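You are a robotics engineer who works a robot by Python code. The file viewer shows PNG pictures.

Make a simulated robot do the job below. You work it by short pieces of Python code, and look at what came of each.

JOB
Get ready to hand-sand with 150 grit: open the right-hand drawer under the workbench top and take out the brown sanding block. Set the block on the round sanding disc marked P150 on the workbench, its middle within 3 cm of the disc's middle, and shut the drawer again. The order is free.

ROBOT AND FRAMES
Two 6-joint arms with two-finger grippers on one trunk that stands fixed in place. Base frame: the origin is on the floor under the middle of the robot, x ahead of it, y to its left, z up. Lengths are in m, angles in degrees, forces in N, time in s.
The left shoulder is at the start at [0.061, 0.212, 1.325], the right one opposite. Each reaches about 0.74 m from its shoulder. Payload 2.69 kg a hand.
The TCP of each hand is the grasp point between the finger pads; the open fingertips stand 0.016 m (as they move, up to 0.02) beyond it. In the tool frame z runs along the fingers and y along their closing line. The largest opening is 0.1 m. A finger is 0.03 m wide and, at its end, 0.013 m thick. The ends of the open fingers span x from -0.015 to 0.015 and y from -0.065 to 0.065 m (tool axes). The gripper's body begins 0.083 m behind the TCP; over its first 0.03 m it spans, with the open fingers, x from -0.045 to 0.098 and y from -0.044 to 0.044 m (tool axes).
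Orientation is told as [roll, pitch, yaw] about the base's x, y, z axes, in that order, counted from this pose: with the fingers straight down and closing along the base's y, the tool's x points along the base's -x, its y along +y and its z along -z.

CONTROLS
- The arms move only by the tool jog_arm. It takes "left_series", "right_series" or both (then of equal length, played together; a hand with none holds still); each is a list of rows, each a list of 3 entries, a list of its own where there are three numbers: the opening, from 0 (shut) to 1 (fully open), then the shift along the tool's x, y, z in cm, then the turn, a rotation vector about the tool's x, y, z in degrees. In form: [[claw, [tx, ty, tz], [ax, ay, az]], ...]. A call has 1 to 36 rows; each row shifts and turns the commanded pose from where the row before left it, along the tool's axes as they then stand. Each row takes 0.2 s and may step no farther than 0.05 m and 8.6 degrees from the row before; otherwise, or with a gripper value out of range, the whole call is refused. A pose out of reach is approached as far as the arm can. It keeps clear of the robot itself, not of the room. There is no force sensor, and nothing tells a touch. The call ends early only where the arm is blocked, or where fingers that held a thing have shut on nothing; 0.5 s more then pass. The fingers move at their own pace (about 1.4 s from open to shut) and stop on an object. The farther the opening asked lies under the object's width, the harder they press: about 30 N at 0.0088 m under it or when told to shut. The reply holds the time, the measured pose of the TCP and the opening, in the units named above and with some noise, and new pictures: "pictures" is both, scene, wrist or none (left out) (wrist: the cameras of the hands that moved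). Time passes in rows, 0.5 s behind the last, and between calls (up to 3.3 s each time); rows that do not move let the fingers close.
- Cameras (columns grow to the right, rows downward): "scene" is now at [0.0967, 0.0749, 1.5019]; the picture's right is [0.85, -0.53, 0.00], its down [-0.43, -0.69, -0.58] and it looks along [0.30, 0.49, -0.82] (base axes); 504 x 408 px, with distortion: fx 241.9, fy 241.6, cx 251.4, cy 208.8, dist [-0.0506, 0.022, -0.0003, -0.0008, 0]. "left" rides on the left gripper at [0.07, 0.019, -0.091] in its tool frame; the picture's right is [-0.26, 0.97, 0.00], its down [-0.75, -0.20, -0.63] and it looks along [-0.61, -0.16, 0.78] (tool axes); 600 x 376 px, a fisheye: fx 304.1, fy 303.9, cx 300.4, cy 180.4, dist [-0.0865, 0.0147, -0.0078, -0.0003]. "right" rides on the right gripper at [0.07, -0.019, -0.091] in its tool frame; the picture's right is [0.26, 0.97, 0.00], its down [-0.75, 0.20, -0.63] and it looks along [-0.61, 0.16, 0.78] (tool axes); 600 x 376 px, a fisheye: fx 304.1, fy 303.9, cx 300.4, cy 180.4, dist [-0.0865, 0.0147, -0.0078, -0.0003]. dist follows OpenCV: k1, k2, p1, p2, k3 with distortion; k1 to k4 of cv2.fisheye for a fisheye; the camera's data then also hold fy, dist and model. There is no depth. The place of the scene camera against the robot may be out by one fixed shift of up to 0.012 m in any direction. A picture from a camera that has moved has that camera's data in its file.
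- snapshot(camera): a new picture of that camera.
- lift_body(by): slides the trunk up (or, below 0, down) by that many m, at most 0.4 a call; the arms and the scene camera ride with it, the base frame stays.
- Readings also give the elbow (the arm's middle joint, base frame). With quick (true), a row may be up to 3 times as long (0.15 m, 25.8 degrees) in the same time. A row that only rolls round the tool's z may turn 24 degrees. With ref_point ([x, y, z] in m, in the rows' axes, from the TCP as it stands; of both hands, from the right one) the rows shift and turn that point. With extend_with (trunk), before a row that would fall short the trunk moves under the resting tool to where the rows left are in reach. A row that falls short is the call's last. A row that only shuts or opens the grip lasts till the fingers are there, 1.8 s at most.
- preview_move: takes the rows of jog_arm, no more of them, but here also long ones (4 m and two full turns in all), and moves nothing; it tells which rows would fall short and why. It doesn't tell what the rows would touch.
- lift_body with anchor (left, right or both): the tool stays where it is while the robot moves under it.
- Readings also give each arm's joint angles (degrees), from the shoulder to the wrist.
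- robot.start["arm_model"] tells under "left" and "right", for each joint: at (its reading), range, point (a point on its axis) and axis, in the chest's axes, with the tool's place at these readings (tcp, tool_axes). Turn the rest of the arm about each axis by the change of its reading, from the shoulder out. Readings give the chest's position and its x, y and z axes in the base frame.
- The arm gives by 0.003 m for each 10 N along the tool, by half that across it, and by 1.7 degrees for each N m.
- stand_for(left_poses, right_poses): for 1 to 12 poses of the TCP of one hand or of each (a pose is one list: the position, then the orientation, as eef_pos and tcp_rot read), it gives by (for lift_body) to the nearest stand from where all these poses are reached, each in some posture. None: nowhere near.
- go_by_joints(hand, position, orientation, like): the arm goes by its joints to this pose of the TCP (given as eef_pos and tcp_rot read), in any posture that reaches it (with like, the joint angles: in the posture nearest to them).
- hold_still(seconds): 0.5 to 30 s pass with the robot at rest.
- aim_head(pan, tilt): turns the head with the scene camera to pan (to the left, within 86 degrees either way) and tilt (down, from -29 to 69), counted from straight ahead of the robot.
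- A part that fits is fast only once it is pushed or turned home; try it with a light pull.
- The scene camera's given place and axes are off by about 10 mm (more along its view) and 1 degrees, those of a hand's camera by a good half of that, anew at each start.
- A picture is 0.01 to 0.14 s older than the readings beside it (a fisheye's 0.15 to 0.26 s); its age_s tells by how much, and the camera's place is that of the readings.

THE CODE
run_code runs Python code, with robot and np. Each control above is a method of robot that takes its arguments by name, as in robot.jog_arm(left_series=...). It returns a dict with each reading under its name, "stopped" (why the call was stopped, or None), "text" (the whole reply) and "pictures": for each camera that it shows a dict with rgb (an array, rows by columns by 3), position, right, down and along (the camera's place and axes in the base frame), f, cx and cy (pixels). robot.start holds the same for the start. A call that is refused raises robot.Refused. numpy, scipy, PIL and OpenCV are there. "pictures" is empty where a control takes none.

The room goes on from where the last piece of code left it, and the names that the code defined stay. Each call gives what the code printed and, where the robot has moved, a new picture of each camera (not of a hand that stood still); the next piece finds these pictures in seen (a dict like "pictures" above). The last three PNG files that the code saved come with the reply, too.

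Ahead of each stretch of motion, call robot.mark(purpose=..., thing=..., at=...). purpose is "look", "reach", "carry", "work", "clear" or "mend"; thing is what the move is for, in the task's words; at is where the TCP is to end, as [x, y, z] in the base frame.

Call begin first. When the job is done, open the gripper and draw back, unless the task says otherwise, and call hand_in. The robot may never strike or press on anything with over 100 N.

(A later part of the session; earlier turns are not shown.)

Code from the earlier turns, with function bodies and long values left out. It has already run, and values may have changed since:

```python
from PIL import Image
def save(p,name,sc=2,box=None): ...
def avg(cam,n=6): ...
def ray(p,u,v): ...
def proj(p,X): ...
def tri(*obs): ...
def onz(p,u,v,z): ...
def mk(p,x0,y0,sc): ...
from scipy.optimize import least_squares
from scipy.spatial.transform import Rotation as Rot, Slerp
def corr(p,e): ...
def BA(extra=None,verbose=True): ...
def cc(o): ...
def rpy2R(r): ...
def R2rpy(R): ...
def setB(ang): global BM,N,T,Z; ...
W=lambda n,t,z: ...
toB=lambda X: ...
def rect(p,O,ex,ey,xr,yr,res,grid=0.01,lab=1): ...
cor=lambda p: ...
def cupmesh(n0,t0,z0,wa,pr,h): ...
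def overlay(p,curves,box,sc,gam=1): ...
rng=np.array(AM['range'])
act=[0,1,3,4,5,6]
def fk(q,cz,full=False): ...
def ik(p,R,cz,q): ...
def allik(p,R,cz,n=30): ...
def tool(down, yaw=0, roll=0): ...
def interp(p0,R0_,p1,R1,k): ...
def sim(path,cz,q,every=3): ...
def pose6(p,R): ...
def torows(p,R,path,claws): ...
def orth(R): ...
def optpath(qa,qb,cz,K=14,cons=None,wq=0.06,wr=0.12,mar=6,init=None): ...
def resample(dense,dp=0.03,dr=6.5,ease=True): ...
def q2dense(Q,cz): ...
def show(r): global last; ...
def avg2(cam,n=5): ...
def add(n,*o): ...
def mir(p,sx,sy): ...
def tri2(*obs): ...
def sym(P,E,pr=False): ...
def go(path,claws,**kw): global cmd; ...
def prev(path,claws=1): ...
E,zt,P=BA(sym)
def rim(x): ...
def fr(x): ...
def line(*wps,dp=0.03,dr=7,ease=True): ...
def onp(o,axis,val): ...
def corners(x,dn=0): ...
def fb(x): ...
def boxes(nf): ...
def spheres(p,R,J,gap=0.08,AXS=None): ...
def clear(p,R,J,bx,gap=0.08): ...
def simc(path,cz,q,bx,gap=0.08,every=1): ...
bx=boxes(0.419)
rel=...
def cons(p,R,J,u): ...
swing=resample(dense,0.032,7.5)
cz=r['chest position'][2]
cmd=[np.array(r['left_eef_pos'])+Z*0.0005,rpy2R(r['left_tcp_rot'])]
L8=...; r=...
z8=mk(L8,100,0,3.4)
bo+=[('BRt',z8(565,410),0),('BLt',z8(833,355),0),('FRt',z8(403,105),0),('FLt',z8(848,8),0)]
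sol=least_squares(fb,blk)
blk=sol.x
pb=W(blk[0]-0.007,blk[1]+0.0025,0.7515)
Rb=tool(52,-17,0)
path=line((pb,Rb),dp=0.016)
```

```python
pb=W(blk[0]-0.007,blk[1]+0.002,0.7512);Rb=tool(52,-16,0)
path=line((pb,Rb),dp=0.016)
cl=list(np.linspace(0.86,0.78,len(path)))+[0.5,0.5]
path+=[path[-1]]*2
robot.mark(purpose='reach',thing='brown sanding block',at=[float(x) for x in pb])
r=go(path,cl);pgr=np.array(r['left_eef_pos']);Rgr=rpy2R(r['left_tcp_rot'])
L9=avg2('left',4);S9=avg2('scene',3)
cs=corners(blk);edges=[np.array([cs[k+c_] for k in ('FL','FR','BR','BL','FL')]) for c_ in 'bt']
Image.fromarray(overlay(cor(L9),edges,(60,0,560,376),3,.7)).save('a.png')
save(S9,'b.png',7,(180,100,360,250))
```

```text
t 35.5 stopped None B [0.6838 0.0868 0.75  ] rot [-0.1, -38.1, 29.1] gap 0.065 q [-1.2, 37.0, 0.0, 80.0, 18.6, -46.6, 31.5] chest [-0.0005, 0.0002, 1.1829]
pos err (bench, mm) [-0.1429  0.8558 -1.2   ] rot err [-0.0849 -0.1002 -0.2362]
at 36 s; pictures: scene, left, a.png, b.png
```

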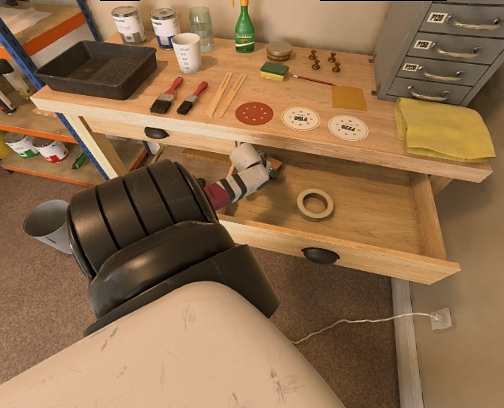

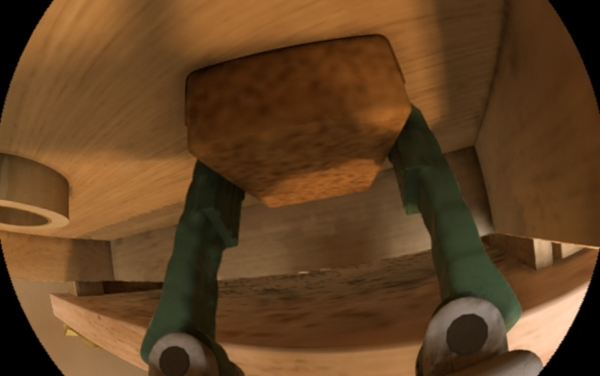

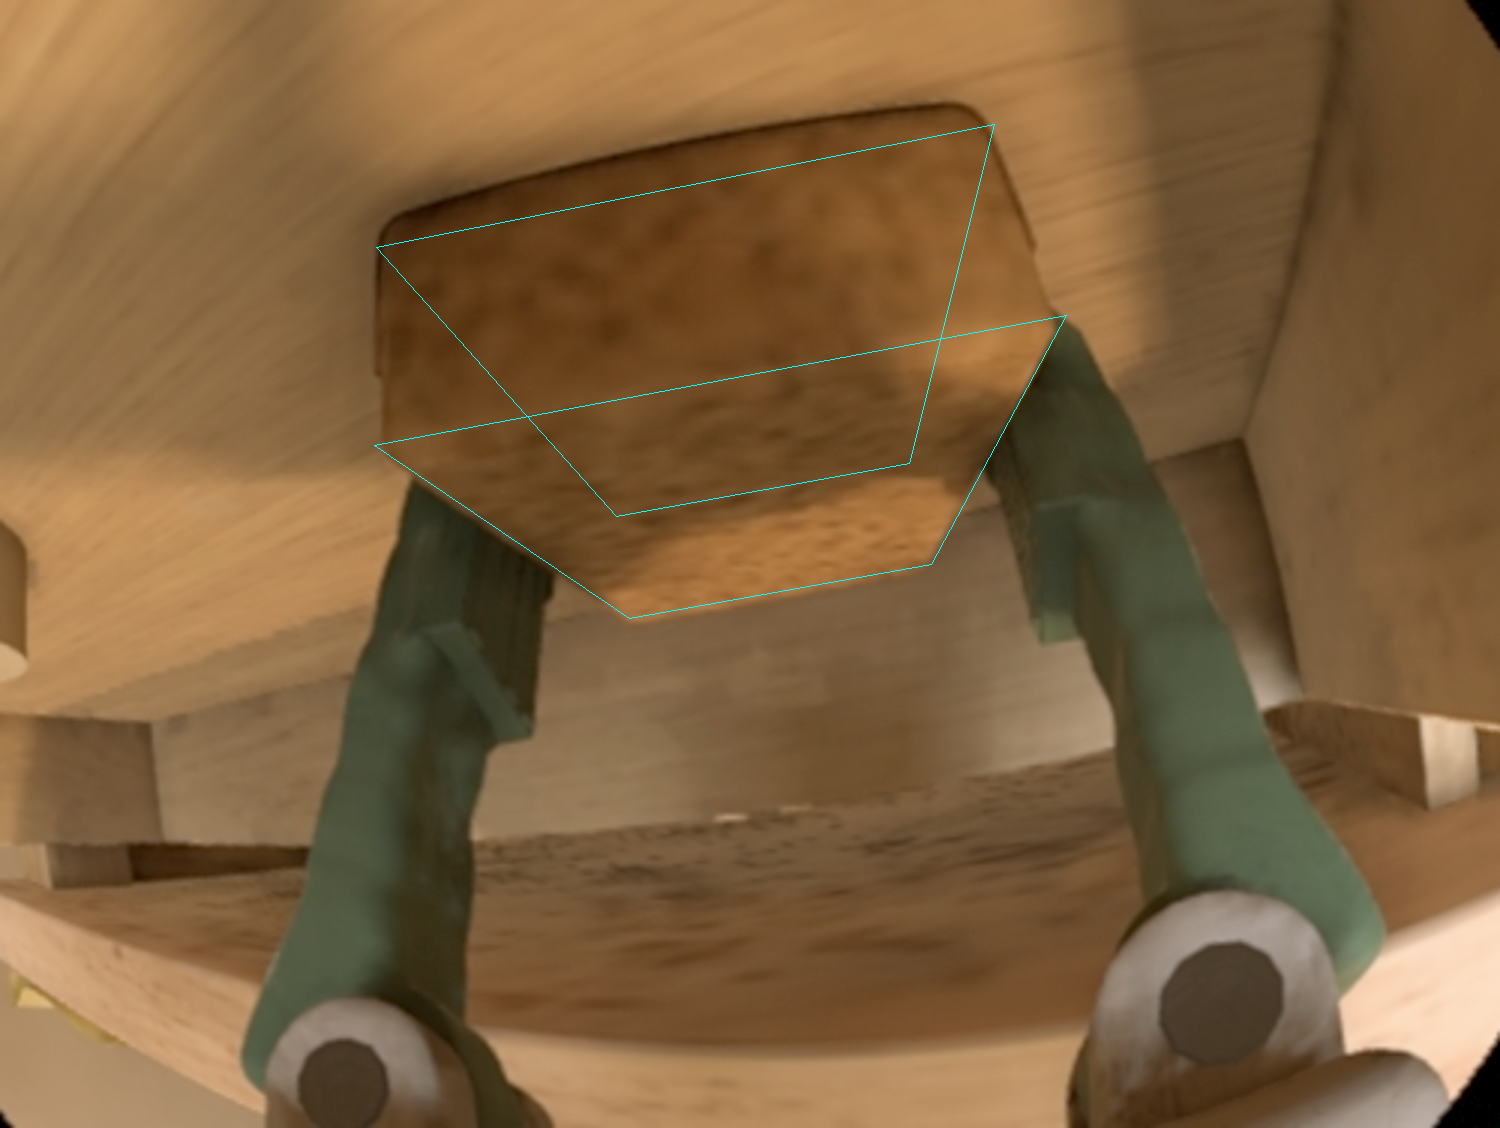

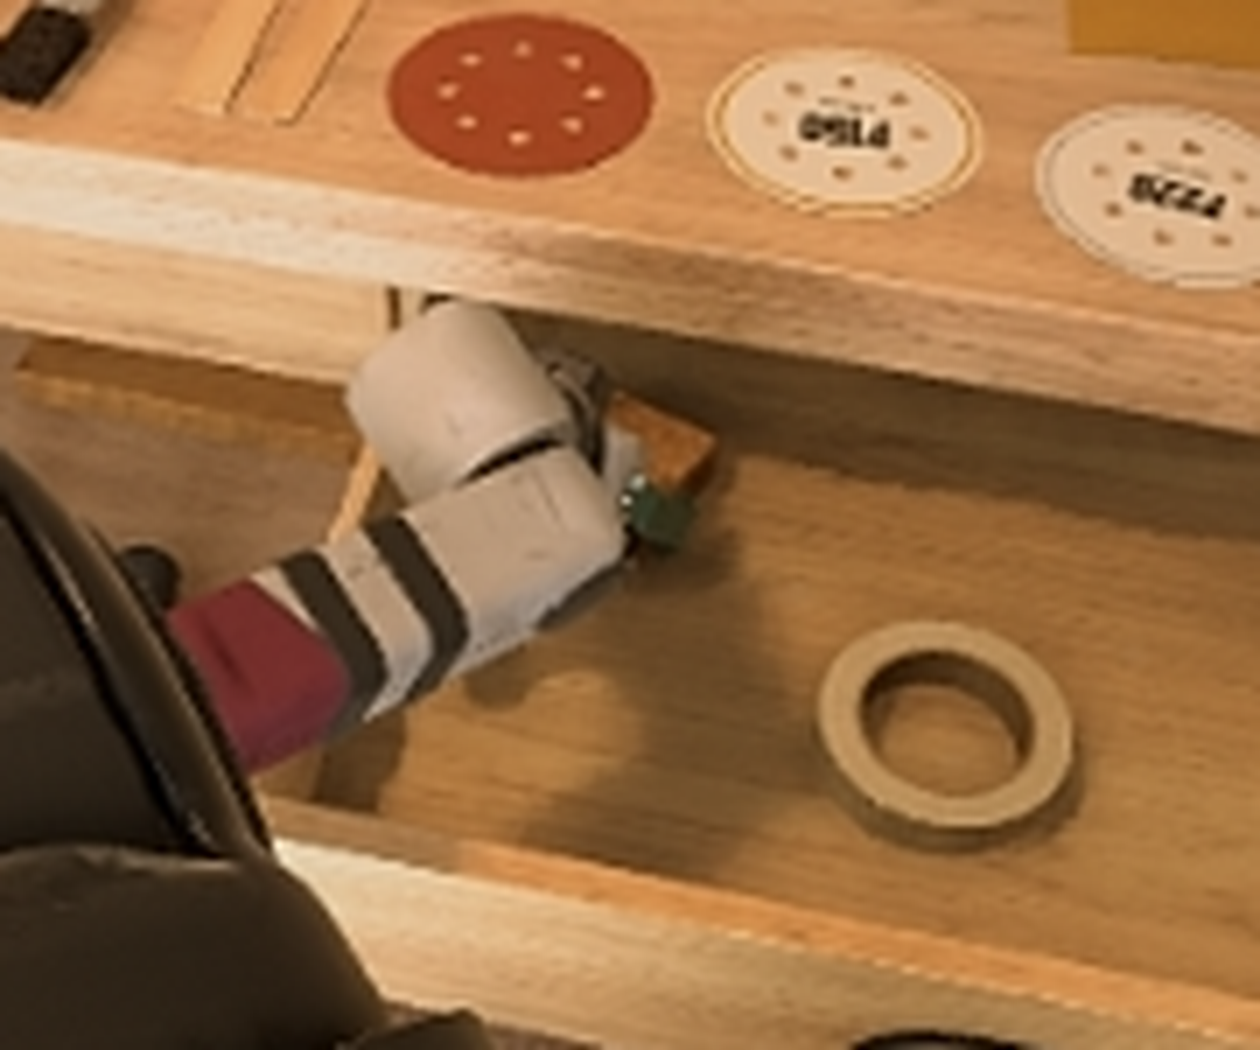

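```python
rr=robot.snapshot(camera='left');print(rr['text'])
L10=avg2('left',4)
Image.fromarray(overlay(cor(L10),edges,(60,0,560,376),3,.7)).save('a.png')
print(np.abs(L10['rgb'].astype(int)-L9['rgb']).mean())
def spline(wps,n=200):
    ps=np.array([w[0] for w in wps]);S=np.r_[0,np.cumsum(np.linalg.norm(np.diff(ps,axis=0),axis=1)+1e-4)]
    from scipy.interpolate import PchipInterpolator
    cs=PchipInterpolator(S,ps);sl=Slerp(S,Rot.from_matrix([w[1] for w in wps]))
    return [(cs(u),sl(u).as_matrix()) for u in np.linspace(0,S[-1],n)]
Rp=tool(52,-16,0)
pp=W(0.8113-0.007,0.0054+0.002,0.8812+0.0255)
wps=[tuple(cmd),(W(0.674,0.083,0.768),Rb),(W(0.640,0.078,0.805),Rb),(W(0.622,0.068,0.86),Rb),(W(0.632,0.053,0.92),Rb),(W(0.69,0.033,0.953),Rp),(W(0.77,0.014,0.955),Rp),(pp+W(-0.003,0.001,0.028),Rp)]
carry=resample(spline(wps),0.028,7)
q=simc(carry,cz,np.array(last['left_joint angles']),bx,0.062)
ik(pp,Rp,cz,q)
loc=(np.array(list(cs.values()))-cmd[0])@cmd[1]
for p,R in carry:
    Cn=toB(p+loc@R.T);print(Cn[:,0].max().round(3),Cn[:,2].min().round(3),Cn[:,2].max().round(3),end=' | ')
prev(carry+[(pp,Rp)],0.5)
```

```text
taken
1.606325354609929
0 [0.679 0.084 0.761] [ 0.59 -0.17 -0.79] [ -2.  38.  84.  18. -49.  33.] e0.000 s4 floor:13(1) sideL:13(10) top:42(15)
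1 [0.666 0.082 0.777] [ 0.59 -0.17 -0.79] [ -5.  39.  91.  18. -53.  35.] e0.000 s7 sideL:15(10) floor:29(1) top:46(2)
2 [0.647 0.08  0.795] [ 0.59 -0.17 -0.79] [ -9.  40.  99.  16. -57.  39.] e0.000 s9 sideL:23(10) floor:47(1) top:50(0)
3 [0.634 0.075 0.819] [ 0.59 -0.17 -0.79] [-11.  41. 107.  16. -63.  42.] e0.000 s8 sideL:41(10) top:49(0) front:63(10)
4 [0.625 0.07  0.844] [ 0.59 -0.17 -0.79] [-12.  44. 113.  17. -68.  45.] e0.000 s7 top:56(0) sideL:64(10) front:66(10)
5 [0.622 0.067 0.871] [ 0.59 -0.17 -0.79] [-12.  48. 118.  20. -71.  49.] e0.000 s5 top:59(0) sideL:79(1) front:82(10)
6 [0.625 0.061 0.897] [ 0.59 -0.17 -0.79] [-11.  53. 122.  24. -75.  53.] e0.000 s5 top:56(0) sideL:100(1) front:104(10)
7 [0.633 0.052 0.922] [ 0.59 -0.17 -0.79] [ -8.  57. 123.  27. -77.  55.] e0.000 s4 top:58(0) sideL:124(1) front:129(10)
8 [0.652 0.044 0.939] [ 0.59 -0.17 -0.79] [ -3.  59. 120.  31. -79.  54.] e0.000 s5 top:56(0) sideL:142(1) front:153(20)
9 [0.675 0.037 0.95 ] [ 0.59 -0.17 -0.79] [  2.  59. 115.  33. -80.  50.] e0.000 s6 top:51(1) front:148(20) sideL:155(1)
10 [0.701 0.03  0.954] [ 0.59 -0.17 -0.79] [  9.  57. 107.  34. -80.  45.] e0.000 s7 top:49(1) front:138(20) sideL:158(20)
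11 [0.728 0.023 0.954] [ 0.59 -0.17 -0.79] [ 15.  55.  99.  33. -80.  39.] e0.000 s8 top:50(1) front:133(20) sideL:153(20)
12 [0.754 0.017 0.955] [ 0.59 -0.17 -0.79] [ 21.  52.  90.  32. -78.  34.] e0.000 s9 top:51(1) front:135(20) sideL:155(20)
13 [0.781 0.012 0.952] [ 0.59 -0.17 -0.79] [ 27.  50.  79.  31. -75.  28.] e0.000 s11 top:48(1) front:140(20) sideL:162(20)
14 [0.795 0.009 0.94 ] [ 0.59 -0.17 -0.79] [ 30.  48.  71.  30. -71.  24.] e0.000 s8 top:36(1) front:142(20) sideL:166(20)
15 [0.801 0.008 0.935] [ 0.59 -0.17 -0.79] [ 32.  47.  68.  29. -70.  22.] e0.000 s4 top:30(1) front:144(20) sideL:164(1)
0.747 0.736 0.758 | 0.735 0.753 0.774 | 0.715 0.771 0.793 | 0.702 0.794 0.816 | 0.693 0.82 0.841 | 0.691 0.847 0.868 | 0.694 0.873 0.894 | 0.702 0.897 0.919 | 0.72 0.915 0.936 | 0.744 0.926 0.947 | 0.77 0.929 0.951 | 0.796 0.93 0.952 | 0.823 0.931 0.952 | 0.849 0.928 0.949 | 0.864 0.916 0.937 | 0.87 0.911 0.932 | 17 every row is in reach
at 36 s; pictures: scene, a.png
```

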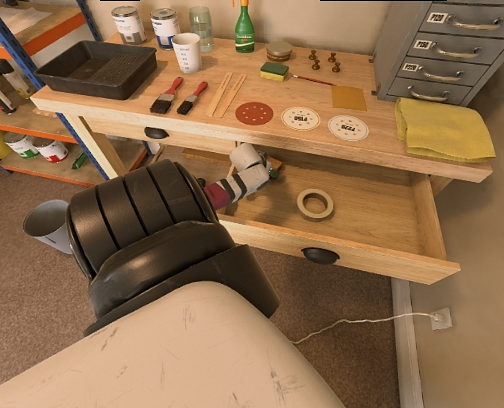

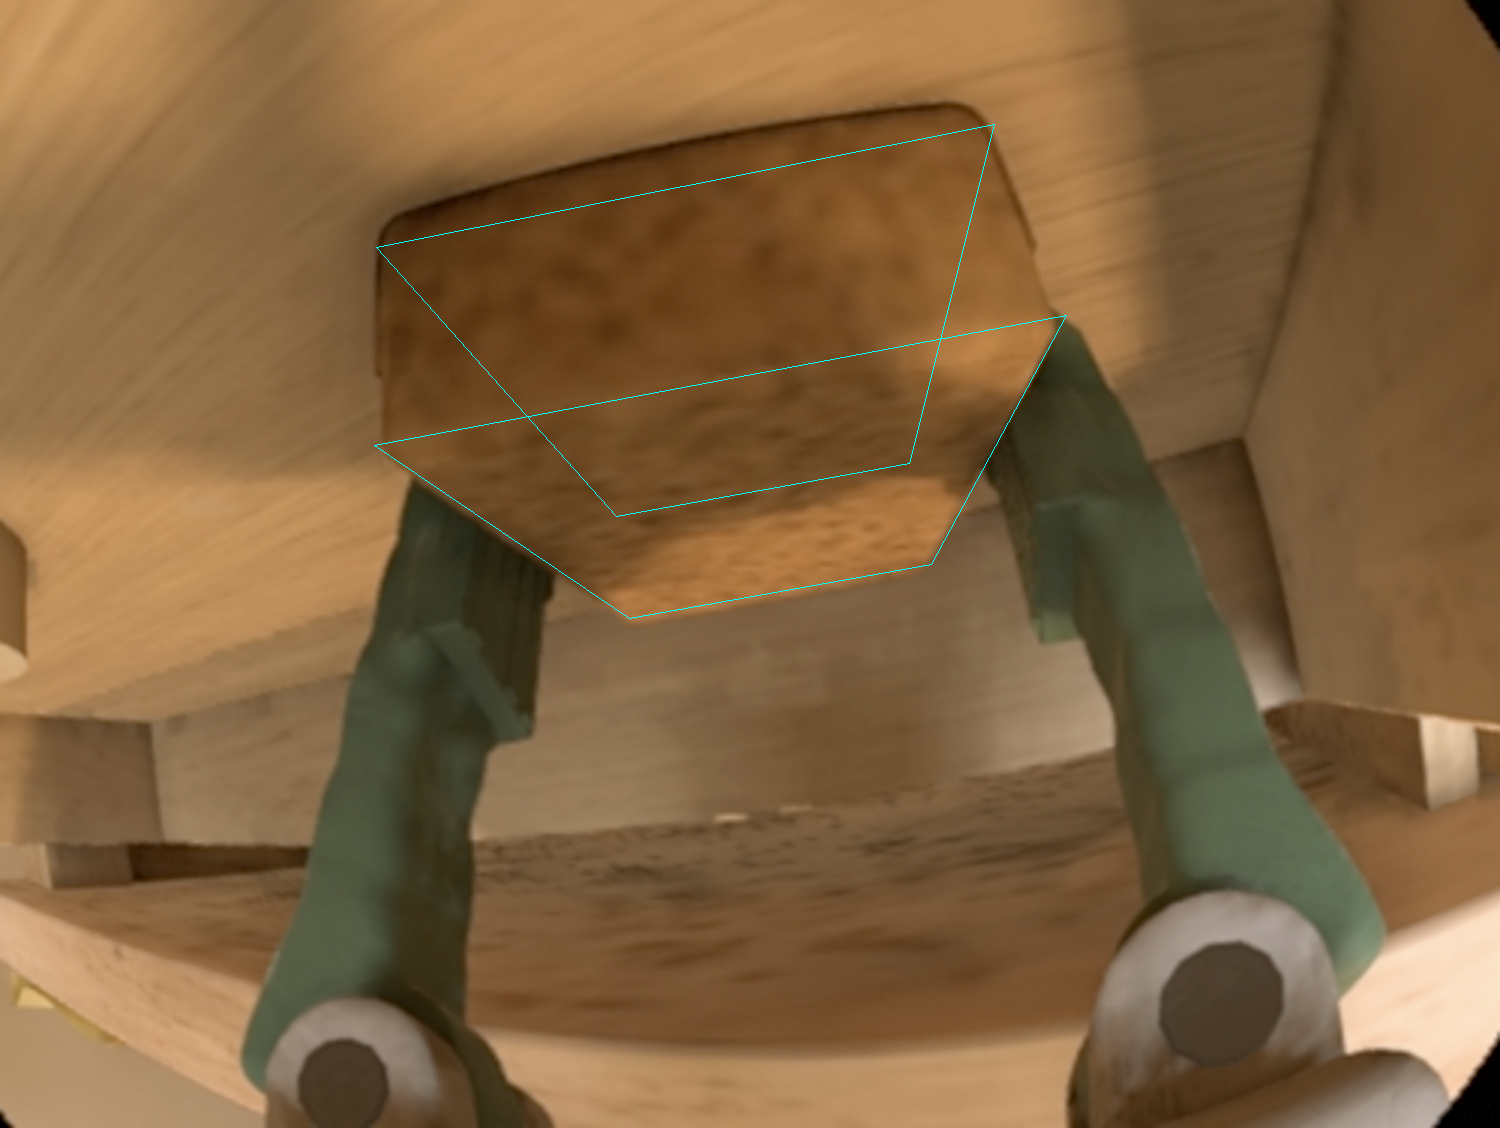

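```python
robot.mark(purpose='carry',thing='brown sanding block',at=[float(x) for x in pp])
r=go(carry,0.48)
L11=avg2('left',4);S11=avg2('scene',3)
pn=np.array(r['left_eef_pos']);Rn=rpy2R(r['left_tcp_rot'])
ed2=[pn+((e-pgr)@Rgr)@Rn.T for e in edges]
dc=W(0.8113,0.0054,zt)
circ=np.array([dc+0.0625*(N*np.cos(u)+T*np.sin(u)) for u in np.linspace(0,2*np.pi,60)])
Image.fromarray(overlay(cor(L11),ed2+[circ],(60,0,560,376),3,.9)).save('a.png')
save(S11,'b.png',7,(200,40,380,190))
```

```text
t 39.1 stopped None B [0.8008 0.0101 0.9341] rot [-0.1, -38.0, 29.1] gap 0.065 q [31.3, 47.8, 0.0, 68.5, 29.6, -69.7, 22.9] chest [-0.0004, 0.0003, 1.1829]
pos err (bench, mm) [-0.4614  1.7494 -0.6   ] rot err [-0.0847 -0.0002 -0.2364]
at 39 s; pictures: scene, left, a.png, b.png
```

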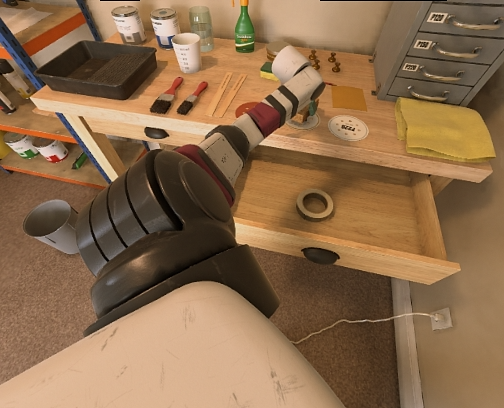

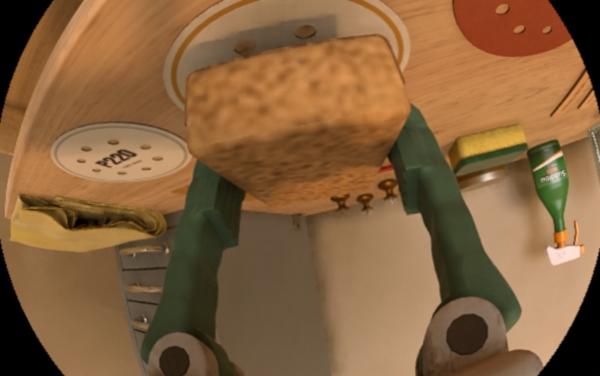

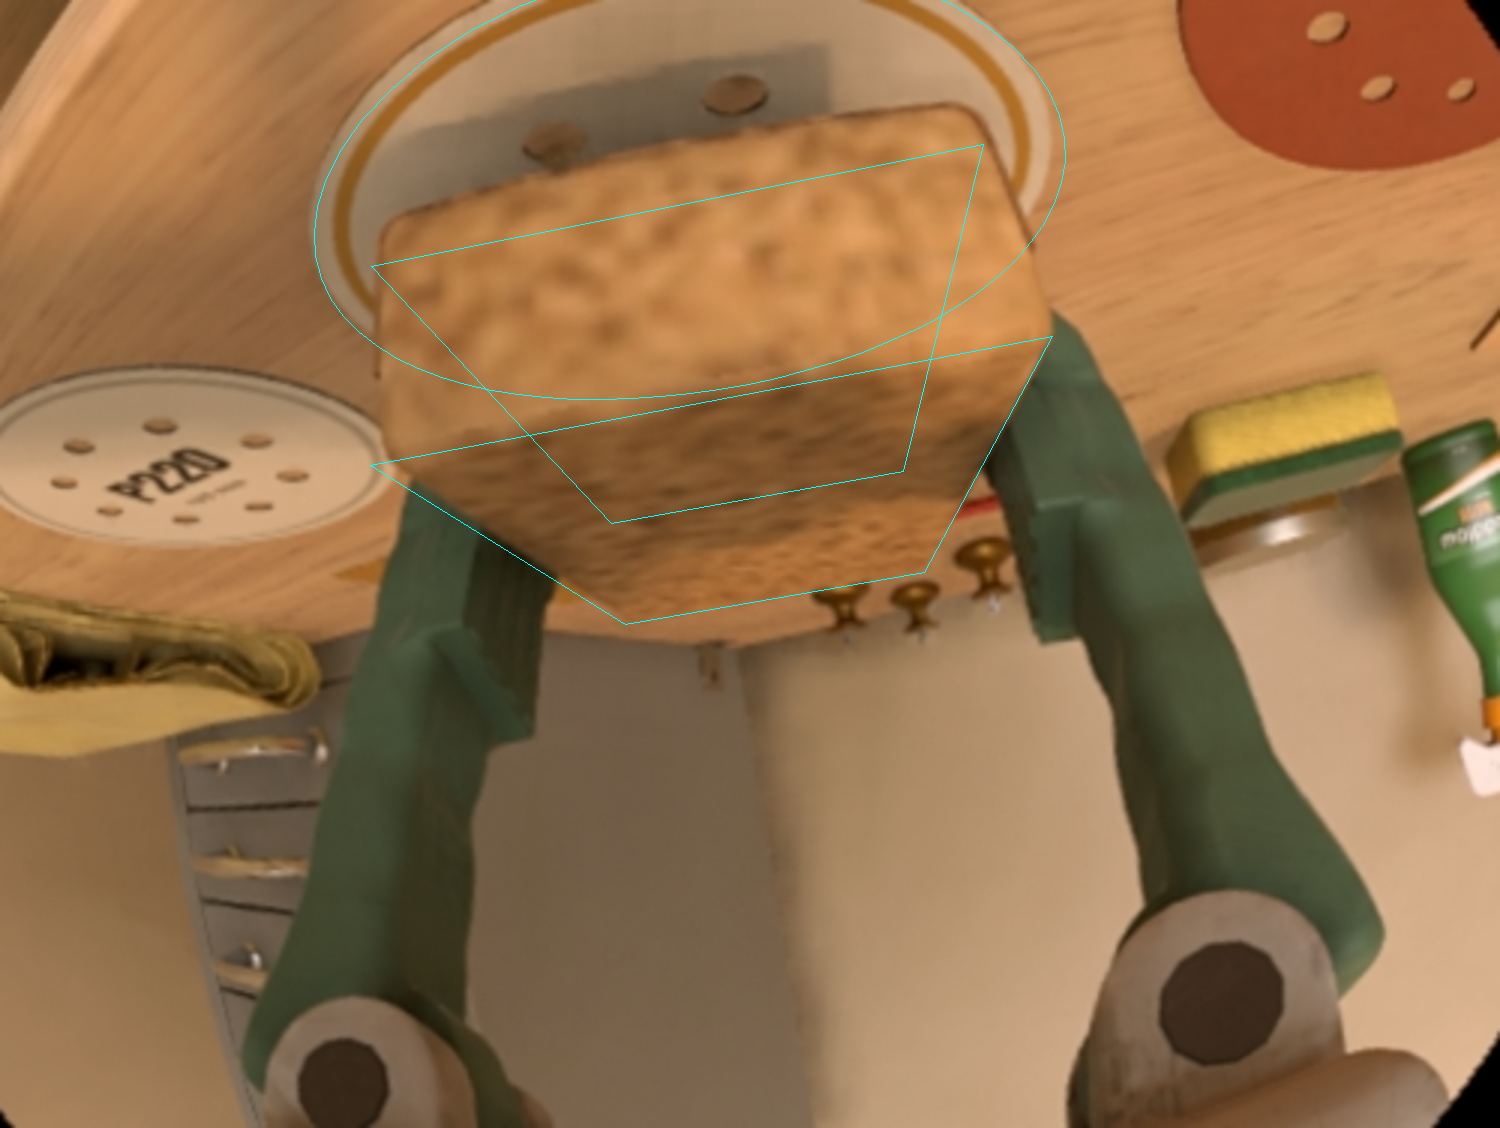

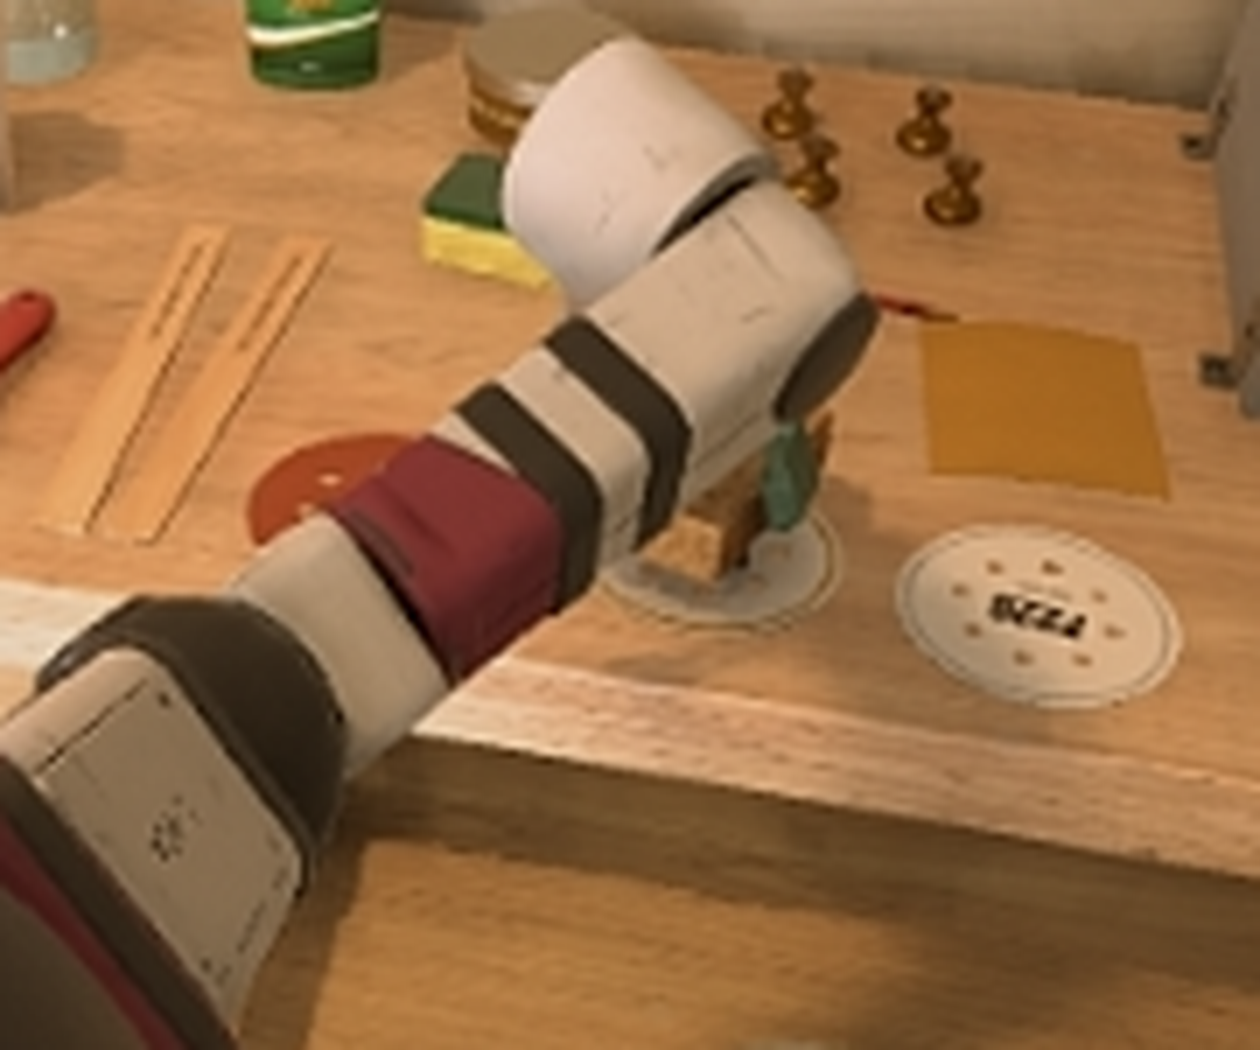

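```python
pp=W(0.8113-0.007,0.0054+0.001,0.9062)
p0_=cmd[0].copy()
path=[(p0_+(pp-p0_)*np.array([min(1,u*1.3),min(1,u*1.3),u]),Rp) for u in (0.25,0.55,0.8,0.93,1)]
r=go(path,0.48)
L12=avg2('left',5)
Image.fromarray(overlay(cor(L12),[circ],(60,0,560,376),3,.8)).save('a.png')
```

```text
t 40.2 stopped None B [0.8042 0.007  0.9102] rot [-0.1, -38.4, 28.9] gap 0.065 q [32.0, 45.2, 0.0, 62.8, 27.7, -64.6, 20.9] chest [-0.0022, -0.0017, 1.1833]
pos err (bench, mm) [-0.1269  0.5791  4.    ] rot err [ 0.0382 -0.4001 -0.0782]
at 40 s; pictures: scene, left, a.png
```

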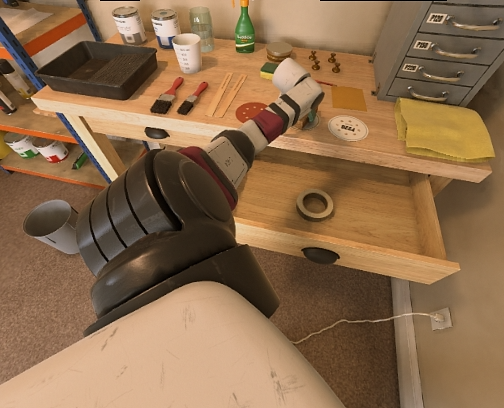

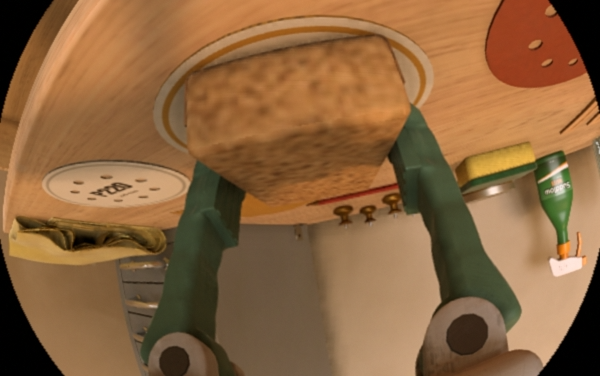

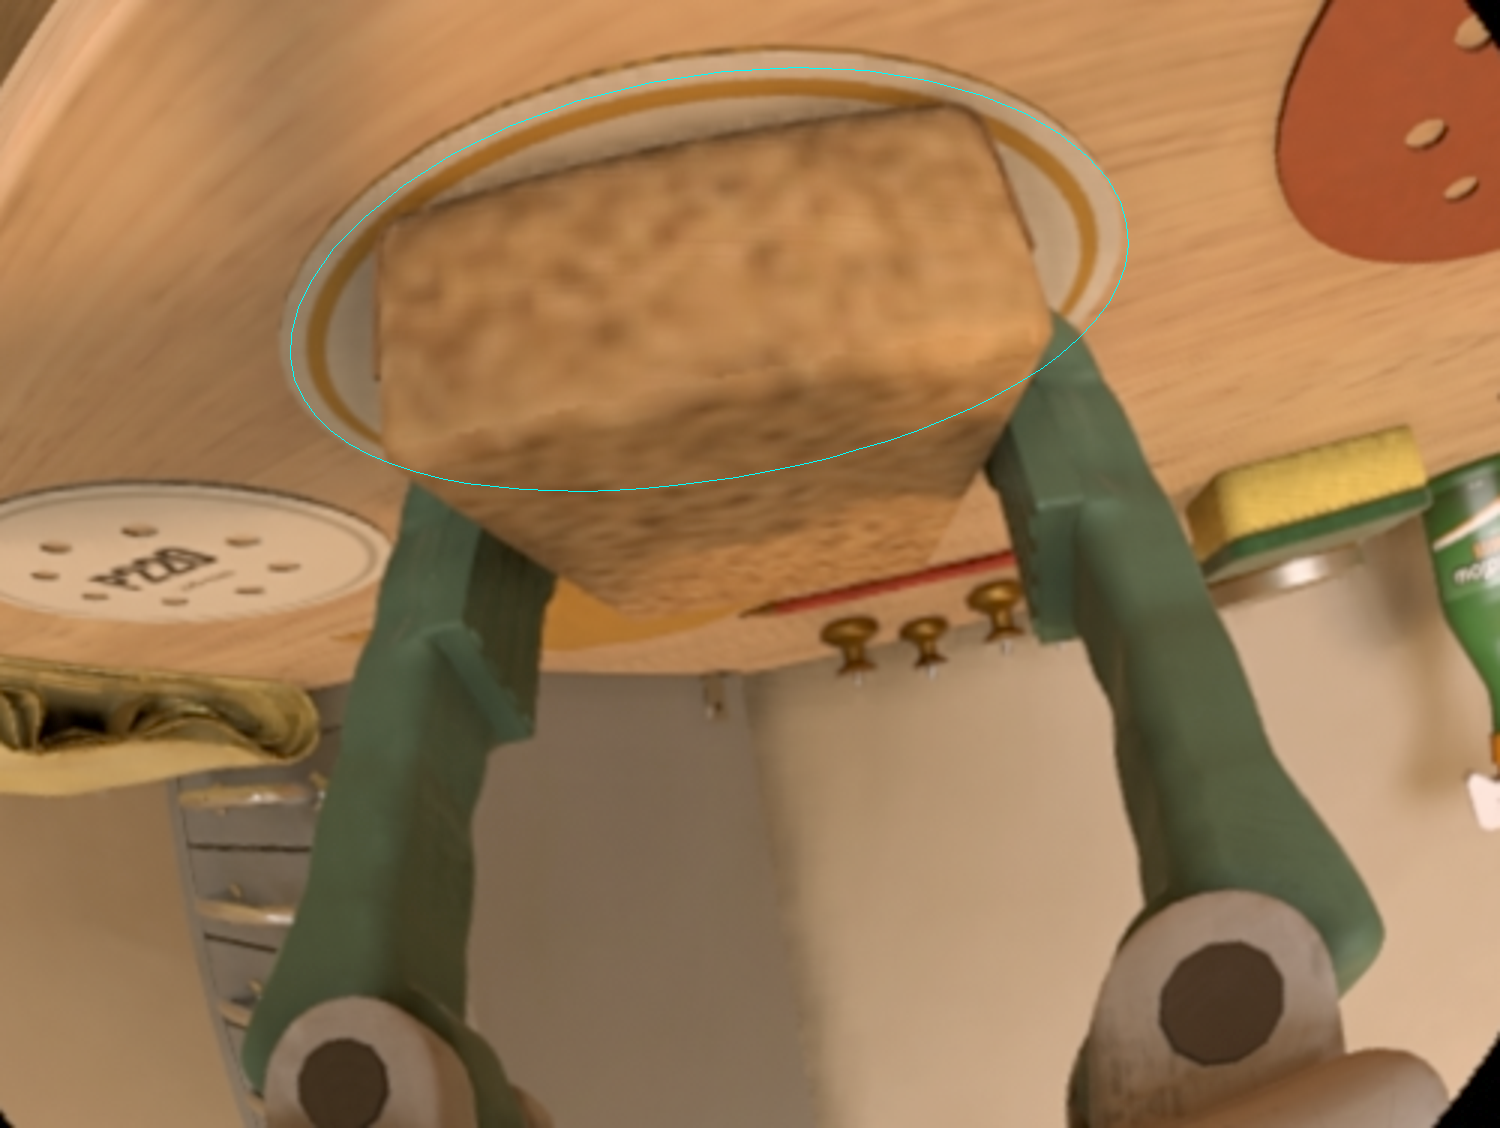

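```python
qn=np.array(last['left_joint angles'])
tipc=np.array([-0.008,0,0.0125])
def pushpose(nc,t,z,dn,yaw):
    R=tool(dn,yaw,0);return (W(nc-0.007,t,z)-R@tipc,R)
up=(pp+W(-0.035,0.008,0.05),Rp)
qu,e=ik(*up,cz,qn)
plans={}
for key,(t,d0,y0) in {'a':(-0.035,35,-15),'b':(-0.035,45,-10),'c':(-0.035,30,-5)}.items():
    st=pushpose(0.395,t,0.785,d0,y0)
    qs,e=ik(*st,cz,[-20,10,0,125,-10,-60,0]);print(key,qs,e)
    push=[pushpose(n,t,np.interp(n,[0.395,0.42],[0.785,0.78]),np.interp(n,[0.45,0.70],[d0,22]),np.interp(n,[0.45,0.7],[y0,-14])) for n in np.linspace(0.395,0.769,9)]
    simc(push,cz,qs,lambda i:boxes(max(0.419,np.linspace(0.395,0.769,9)[i])),0.015,2)
    prev([up,(W(0.5,0,0.93),st[1]),(W(0.38,t,0.88),st[1])]+push,0.15)
    plans[key]=(st,qs)
```

```text
a [-41.4209 -23.       0.     121.2553 -19.6737 -21.8051 -14.3373] 0.1386553474392764
0 [ 0.374 -0.031  0.786] [ 0.79 -0.21 -0.57] [-41. -23. 121. -20. -22. -14.] e0.139 s0 cup:18(5) front:20(0) floor:51(1)
2 [ 0.467 -0.031  0.78 ] [ 0.81 -0.21 -0.54] [-25. -16. 107. -43. -31.  37.] e0.000 s15 front:-3(0) cup:13(7) floor:35(1)
4 [ 0.561 -0.031  0.779] [ 0.85 -0.22 -0.47] [-13.   3.  93. -46. -31.  58.] e0.000 s10 front:-3(0) cup:13(7) floor:34(1)
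6 [ 0.654 -0.031  0.778] [ 0.89 -0.22 -0.4 ] [ -0.  17.  70. -58. -23.  85.] e0.000 s15 front:-3(0) cup:13(7) floor:33(1)
8 [ 0.748 -0.031  0.777] [ 0.9  -0.22 -0.37] [ 17.  29.  37. -98. -11. 136.] e0.000 s33 front:-3(0) cup:13(7) top:15(15)
12 left hand would fall short: row 3, 4, 5, 6, 7 (row 3: the arm would meet the robot's body; short by 0.12 m and 0.0 degrees; another posture of the arm reaches the last pose; with extend_with the robot looks for a place from which the rows are in reach)
b [-35.1923 -23.       0.     123.1927 -36.8591 -36.7694  -0.7141] 0.16420210348947387
0 [ 0.374 -0.032  0.788] [ 0.7  -0.12 -0.71] [-35. -23. 123. -37. -37.  -1.] e0.164 s0 cup:17(5) front:21(0) floor:55(1)
2 [ 0.467 -0.032  0.782] [ 0.74 -0.14 -0.66] [-20. -17. 112. -37. -48.  30.] e0.000 s11 front:-2(0) cup:10(7) floor:37(1)
4 [ 0.56  -0.032  0.78 ] [ 0.82 -0.18 -0.54] [-11.   2.  97. -38. -40.  50.] e0.000 s10 front:-2(0) cup:11(7) floor:35(1)
6 [ 0.654 -0.032  0.778] [ 0.89 -0.21 -0.41] [  0.  16.  71. -53. -25.  80.] e0.000 s18 front:-3(0) cup:13(7) floor:33(1)
8 [ 0.748 -0.031  0.777] [ 0.9  -0.22 -0.37] [ 17.  29.  37. -98. -11. 136.] e0.000 s33 front:-3(0) cup:13(7) top:15(15)
12 left hand would fall short: row 3, 4, 5, 6, 7 (row 3: the arm would meet the robot's body; short by 0.107 m and 0.0 degrees; another posture of the arm reaches the last pose; with extend_with the robot looks for a place from which the rows are in reach)
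c [ -43.6525  -23.        0.      102.8553 -106.5188  -15.193    92.6301] 0.05543695008927972
0 [ 0.373 -0.034  0.784] [ 0.86 -0.08 -0.5 ] [ -44.  -23.  103. -107.  -15.   93.] e0.055 s0 cup:17(5) front:22(0) floor:52(1)
2 [ 0.467 -0.033  0.779] [ 0.87 -0.1  -0.48] [-24. -16.  98. -71. -30.  69.] e0.000 s12 front:-1(0) cup:8(7) floor:35(1)
4 [ 0.56  -0.033  0.778] [ 0.89 -0.15 -0.43] [-12.   2.  88. -59. -32.  72.] e0.000 s9 front:-2(0) cup:10(7) floor:34(1)
6 [ 0.654 -0.032  0.777] [ 0.9  -0.21 -0.39] [  0.  17.  69. -60. -24.  87.] e0.000 s11 front:-3(0) cup:12(7) floor:33(1)
8 [ 0.748 -0.031  0.777] [ 0.9  -0.22 -0.37] [ 17.  29.  37. -98. -11. 136.] e0.000 s33 front:-3(0) cup:13(7) top:15(15)
12 left hand would fall short: row 2, 3, 4, 5, 6, 7 (row 2: the arm would meet the robot's body; short by 0.007 m and 1.0 degrees; another posture of the arm reaches the last pose; with extend_with the robot looks for a place from which the rows are in reach)
at 40 s; pictures: scene
```

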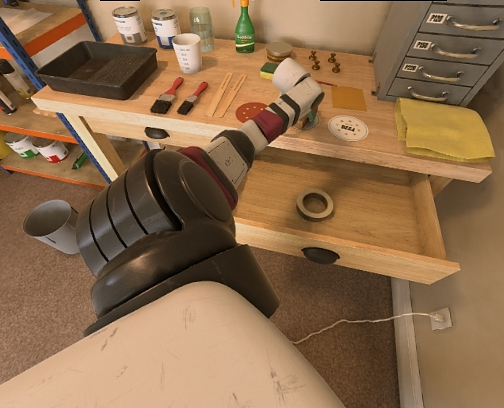

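```python
res=[]
for t in (-0.21,-0.119,-0.03,0.05,0.13):
    for d0 in (45,55,65,75):
        for y0 in (-70,-50,-30,-10):
            hi=pushpose(0.40,t,0.862,d0,y0);st=pushpose(0.40-(0.026 if t==-0.119 else 0),t,0.795,d0,y0)
            q1,e1_=ik(*st,cz,[-20,5,0,120,0,-70,0]);q2,e2=ik(*hi,cz,q1)
            if max(e1_,e2)<1e-3:
                mg=min(np.minimum(q[act]-rng[act,0],rng[act,1]-q[act]).min() for q in (q1,q2))
                res.append((mg,t,d0,y0,q1[act].round(0),q2[act].round(0),toB(fk(q1,cz,True)[2][3]).round(2)))
for x in sorted(res,key=lambda x:(x[1],-x[0])):
    if x[0]>4: print(round(x[0]),*x[1:])
```

```text
at 40 s; pictures: none, as the robot has not moved
```

```python
for x in res: print('marginal',round(x[0]),*x[1:])
def margin(q): return np.minimum(q[act]-rng[act,0],rng[act,1]-q[act]).min()
import time
t0=time.time()
res=[]
for czz in (cz,cz+0.1):
  for t in (-0.30,-0.21,-0.03,0.15):
    for d0 in (15,35,55,75):
        for y0 in (-85,-65,-40,0):
            if time.time()-t0>100: break
            hi=pushpose(0.405,t,0.855,d0,y0);st=pushpose(0.405,t,0.805,d0,y0)
            for seed in ([-20,5,0,120,0,-70,0],[-50,60,0,130,0,10,0]):
                q1,e1_=ik(*st,czz,seed)
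                if e1_>1e-3: continue
                q2,e2=ik(*hi,czz,q1)
                if e2<1e-3:
                    print(round(czz,2),round(min(margin(q1),margin(q2))),t,d0,y0,q1[act].round(0),q2[act].round(0),toB(fk(q1,czz,True)[2][3]).round(2));break
print(time.time()-t0)
```

```text
marginal 0 -0.119 55 -70 [-18. -21. 134.   3. -88. -41.] [  -7.  -13.  144.    6. -106.  -29.] [0.09 0.06 0.92]
1.18 12 -0.3 15 -85 [ -2.  -8.  99.  54. -47. -64.] [ -2. -11. 110.  45. -55. -55.] [0.19 0.06 0.9 ]
1.18 9 -0.3 15 -65 [ -7. -14.  77. -94.  19.  74.] [  -9.  -11.   93. -126.   25.  111.] [0.14 0.06 0.9 ]
1.18 6 -0.3 35 -85 [  4. -15. 105.  21. -67. -45.] [  6. -17. 114.  18. -77. -41.] [0.18 0.02 0.91]
1.18 2 -0.3 55 -85 [ 14. -20. 100.   1. -86. -36.] [ 18. -21. 108.  -0. -96. -34.] [ 0.19 -0.03  0.93]
1.18 3 -0.3 75 -85 [  28.  -20.   86.  -10. -100.  -28.] [  32.  -20.   93.  -10. -110.  -27.] [ 0.22 -0.08  0.95]
1.18 22 -0.21 15 -85 [-14.   3. 111.  66. -48. -65.] [-14.   2. 122.  57. -54. -53.] [0.18 0.14 0.9 ]
1.18 2 -0.21 15 -65 [-21. -16. 114.  46. -37. -63.] [-22. -21. 125.  36. -47. -56.] [0.09 0.09 0.91]
1.18 15 -0.21 35 -85 [ -9.  -6. 120.  33. -71. -45.] [ -6.  -6. 129.  30. -81. -38.] [0.17 0.09 0.9 ]
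1.18 10 -0.21 35 -65 [ -14.    4.  110. -149.   47.  148.] [ -12.    7.  122. -154.   59.  159.] [0.18 0.15 0.9 ]
1.18 9 -0.21 55 -85 [  2. -13. 119.   9. -94. -39.] [   7.  -14.  127.    8. -106.  -36.] [0.18 0.03 0.91]
1.18 0 -0.21 55 -65 [  -2.    5.  116. -164.   81.  163.] [   3.    8.  124. -162.   93.  169.] [0.23 0.11 0.9 ]
1.18 22 -0.03 15 -85 [-33.  40. 110. 124. -35. -97.] [-38.  50. 122. 128. -26. -92.] [0.23 0.32 0.99]
1.18 10 -0.03 15 -65 [-42.  23. 122.  97. -20. -79.] [-46.  22. 134.  74. -21. -56.] [0.14 0.3  0.98]
1.18 7 -0.03 15 -40 [-46. -10. 126.  59. -15. -64.] [-49. -16. 137.  45. -25. -53.] [0.02 0.18 0.96]
1.18 5 -0.03 35 -85 [-35.  34. 129.  66. -44. -45.] [-38.  43. 139.  62. -40. -31.] [0.2  0.31 0.98]
1.18 7 -0.03 35 -65 [ -39.   31.  111. -106.   24.  126.] [ -40.   49.  125. -127.   22.  165.] [0.18 0.31 0.98]
1.18 15 -0.03 55 -85 [ -25.   49.  115. -115.   53.  143.] [ -25.   62.  124. -112.   51.  157.] [0.28 0.31 1.01]
1.18 3 -0.03 75 -85 [ -11.   43.  121. -130.   89.  159.] [  -6.   52.  128. -122.   92.  169.] [0.32 0.26 0.97]
1.18 15 0.15 15 -85 [-41.  40.  65. -27.  75.  38.] [-51.  47.  80. -20.  68.  39.] [0.2  0.34 1.01]
1.18 6 0.15 15 -65 [-51.  32.  81. -16.  55.  33.] [-60.  38.  96.  -9.  48.  32.] [0.14 0.34 1.02]
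1.18 1 0.15 15 -40 [-57.  16. 100.  -1.  32.  18.] [-65.  20. 114.   5.  25.  15.] [0.06 0.3  1.02]
1.18 5 0.15 15 0 [ -55.    5.  100. -119.  -35.  145.] [ -61.    4.  113. -110.  -30.  134.] [0.03 0.26 1.  ]
1.18 2 0.15 35 -85 [-53.  51.  87. -34.  49.  50.] [-64.  61. 100. -19.  42.  43.] [0.2  0.38 1.08]
1.18 7 0.15 35 0 [-57.  -8. 120. -50. -24.  64.] [-58. -15. 137. -29. -33.  35.] [-0.01  0.2   1.  ]
1.28 19 -0.3 15 -85 [  6.  -0.  67.  86. -37. -97.] [  1.  -4.  86.  66. -41. -77.] [0.24 0.06 1.  ]
1.28 5 -0.3 15 -65 [ -1. -11.  74.  82. -17. -98.] [ -6. -18.  89.  49. -23. -71.] [0.18 0.05 1.  ]
1.28 10 -0.3 35 -85 [  5. -10.  81.  33. -46. -56.] [  3. -13.  94.  26. -57. -50.] [0.2  0.03 1.  ]
1.28 8 -0.3 35 -65 [   1.   -6.   67. -141.   20.  126.] [  -2.   -6.   86. -156.   34.  142.] [0.2  0.06 1.  ]
1.28 5 -0.3 55 -85 [ 12. -15.  80.   6. -63. -39.] [ 12. -18.  91.   4. -75. -37.] [ 0.2  -0.01  1.02]
1.28 4 -0.3 75 -85 [ 25. -17.  66.  -7. -77. -27.] [ 25. -19.  77.  -9. -89. -28.] [ 0.23 -0.06  1.04]
1.28 1 -0.3 75 -65 [ 24. -20.  65. -16. -74.  -5.] [ 24. -22.  77. -17. -85.  -8.] [ 0.21 -0.06  1.04]
1.28 28 -0.21 15 -85 [ -6.   7.  80.  92. -42. -97.] [-11.   5.  97.  77. -44. -79.] [0.22 0.13 1.  ]
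1.28 13 -0.21 15 -65 [-14.  -4.  87.  85. -23. -95.] [-19. -10. 102.  60. -29. -74.] [0.15 0.12 1.  ]
1.28 19 -0.21 35 -85 [ -8.  -2.  96.  42. -52. -59.] [ -9.  -4. 109.  37. -61. -52.] [0.18 0.1  1.  ]
1.28 3 -0.21 35 -65 [-13. -16.  97.  21. -38. -46.] [-15. -20. 109.  15. -49. -44.] [0.12 0.07 1.01]
1.28 11 -0.21 55 -85 [ -1. -10.  98.  14. -71. -45.] [ -1. -12. 109.  11. -82. -42.] [0.18 0.05 1.  ]
1.28 0 -0.21 55 -65 [  -5.    3.   94. -163.   57.  154.] [  -5.    3.  106. -164.   69.  158.] [0.21 0.11 1.  ]
1.28 6 -0.21 75 -85 [ 10. -15.  89.  -5. -86. -37.] [ 11. -17.  99.  -7. -98. -37.] [ 0.2  -0.    1.01]
1.28 2 -0.21 75 -65 [  8. -19.  89. -14. -82. -18.] [  9. -21.  99. -17. -93. -20.] [ 0.18 -0.01  1.02]
1.28 36 -0.03 15 -85 [ -21.   29.   78.  128.  -52. -117.] [ -28.   34.   96.  125.  -43. -106.] [0.24 0.26 1.04]
1.28 27 -0.03 15 -65 [ -29.   22.   87.  137.  -33. -125.] [ -36.   23.  106.  122.  -24. -106.] [0.18 0.26 1.04]
1.28 13 -0.03 15 -40 [-33.  -8.  78. -15.  28.   7.] [-39. -10.  92. -29.  22.  20.] [0.07 0.16 1.03]
1.28 5 -0.03 15 0 [ -25.  -13.   64. -134.  -50.  143.] [ -33.  -18.   81. -134.  -40.  135.] [0.09 0.11 1.02]
1.28 26 -0.03 35 -85 [-28.  24. 105.  76. -44. -70.] [-32.  28. 118.  70. -45. -58.] [0.19 0.26 1.04]
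1.28 21 -0.03 35 -65 [-34.  10. 111.  53. -33. -53.] [-38.  10. 123.  45. -39. -42.] [0.12 0.23 1.04]
1.28 7 -0.03 35 -40 [-37. -12. 109.  18. -21. -29.] [-40. -16. 122.  15. -32. -29.] [0.05 0.15 1.04]
1.28 16 -0.03 55 -85 [-25.  15. 116.  40. -66. -46.] [-26.  19. 128.  40. -72. -37.] [0.18 0.22 1.02]
1.28 14 -0.03 55 -65 [-28.   3. 118.  22. -60. -31.] [-29.   4. 130.  21. -70. -26.] [0.12 0.19 1.02]
1.28 7 -0.03 55 -40 [-30. -13. 116.  -2. -53. -12.] [-30. -16. 128.  -4. -65. -15.] [0.07 0.13 1.03]
1.28 13 -0.03 75 -85 [-15.   4. 116.  15. -91. -41.] [ -14.    6.  128.   17. -102.  -37.] [0.18 0.15 1.  ]
1.28 15 -0.03 75 -65 [-17.  -2. 117.   6. -88. -25.] [ -15.   -1.  128.    6. -100.  -23.] [0.15 0.14 1.  ]
1.28 13 -0.03 75 -40 [-17.  -9. 116.  -7. -84.  -4.] [-15. -10. 127.  -9. -97.  -6.] [0.13 0.11 1.  ]
1.28 3 -0.03 75 0 [-14. -17. 109. -25. -83.  35.] [-12. -20. 120. -28. -94.  30.] [0.11 0.07 1.01]
1.28 9 0.15 15 -85 [ -11.   41.   19.  144.  -95. -144.] [ -32.   48.   60.  155.  -75. -134.] [0.31 0.25 1.07]
1.28 24 0.15 15 -65 [-30.  24.  40. -21.  75.  25.] [-42.  28.  64. -20.  63.  31.] [0.18 0.27 1.05]
1.28 16 0.15 15 -40 [-41.  12.  66.  -3.  49.  15.] [-50.  14.  84.  -3.  40.  17.] [0.1  0.26 1.06]
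1.28 9 0.15 15 0 [ -41.    6.   70. -131.  -46.  163.] [ -49.    6.   86. -126.  -40.  155.] [0.08 0.24 1.05]
1.28 20 0.15 35 -85 [ -37.   49.   80.  135.  -49. -117.] [ -46.   58.   92.  144.  -42. -116.] [0.25 0.34 1.13]
1.28 6 0.15 35 -65 [ -45.   45.   89.  144.  -30. -117.] [ -53.   54.  100.  158.  -24. -122.] [0.2  0.36 1.14]
1.28 8 0.15 35 -40 [-52.  27. 108.  94.  -3. -68.] [-58.  22. 117.  47.  -5. -25.] [0.11 0.33 1.12]
1.28 13 0.15 35 0 [-48.   4.  90. -95. -23. 125.] [-53.  -0. 104. -76. -21.  99.] [0.05 0.24 1.07]
1.28 13 0.15 55 -85 [-45.  48. 107.  82. -37. -66.] [-53.  59. 118.  82. -29. -56.] [0.22 0.36 1.15]
1.28 10 0.15 55 -65 [-49.  37. 113.  58. -30. -38.] [-56.  45. 123.  51. -27. -24.] [0.16 0.35 1.13]
1.28 10 0.15 55 -40 [-50.  21. 115.  23. -31.  -3.] [-56.  26. 126.  20. -35.   6.] [0.1  0.31 1.1 ]
1.28 17 0.15 55 0 [-45.  -1. 113. -21. -42.  46.] [-48.  -1. 127. -17. -53.  39.] [0.05 0.22 1.06]
1.28 15 0.15 75 -85 [-41.  39. 118.  44. -61. -38.] [-47.  51. 129.  47. -58. -27.] [0.2  0.34 1.11]
1.28 13 0.15 75 -65 [-42.  34. 120.  35. -61. -18.] [-48.  44. 131.  37. -60.  -7.] [0.17 0.33 1.1 ]
1.28 11 0.15 75 -40 [-42.  26. 122.  22. -64.   6.] [-47.  34. 133.  24. -68.  15.] [0.14 0.31 1.08]
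1.28 10 0.15 75 0 [-38.  13. 122.   4. -74.  43.] [-40.  18. 134.   7. -84.  47.] [0.12 0.26 1.05]
4.9212646484375
at 40 s; pictures: none, as the robot has not moved
```

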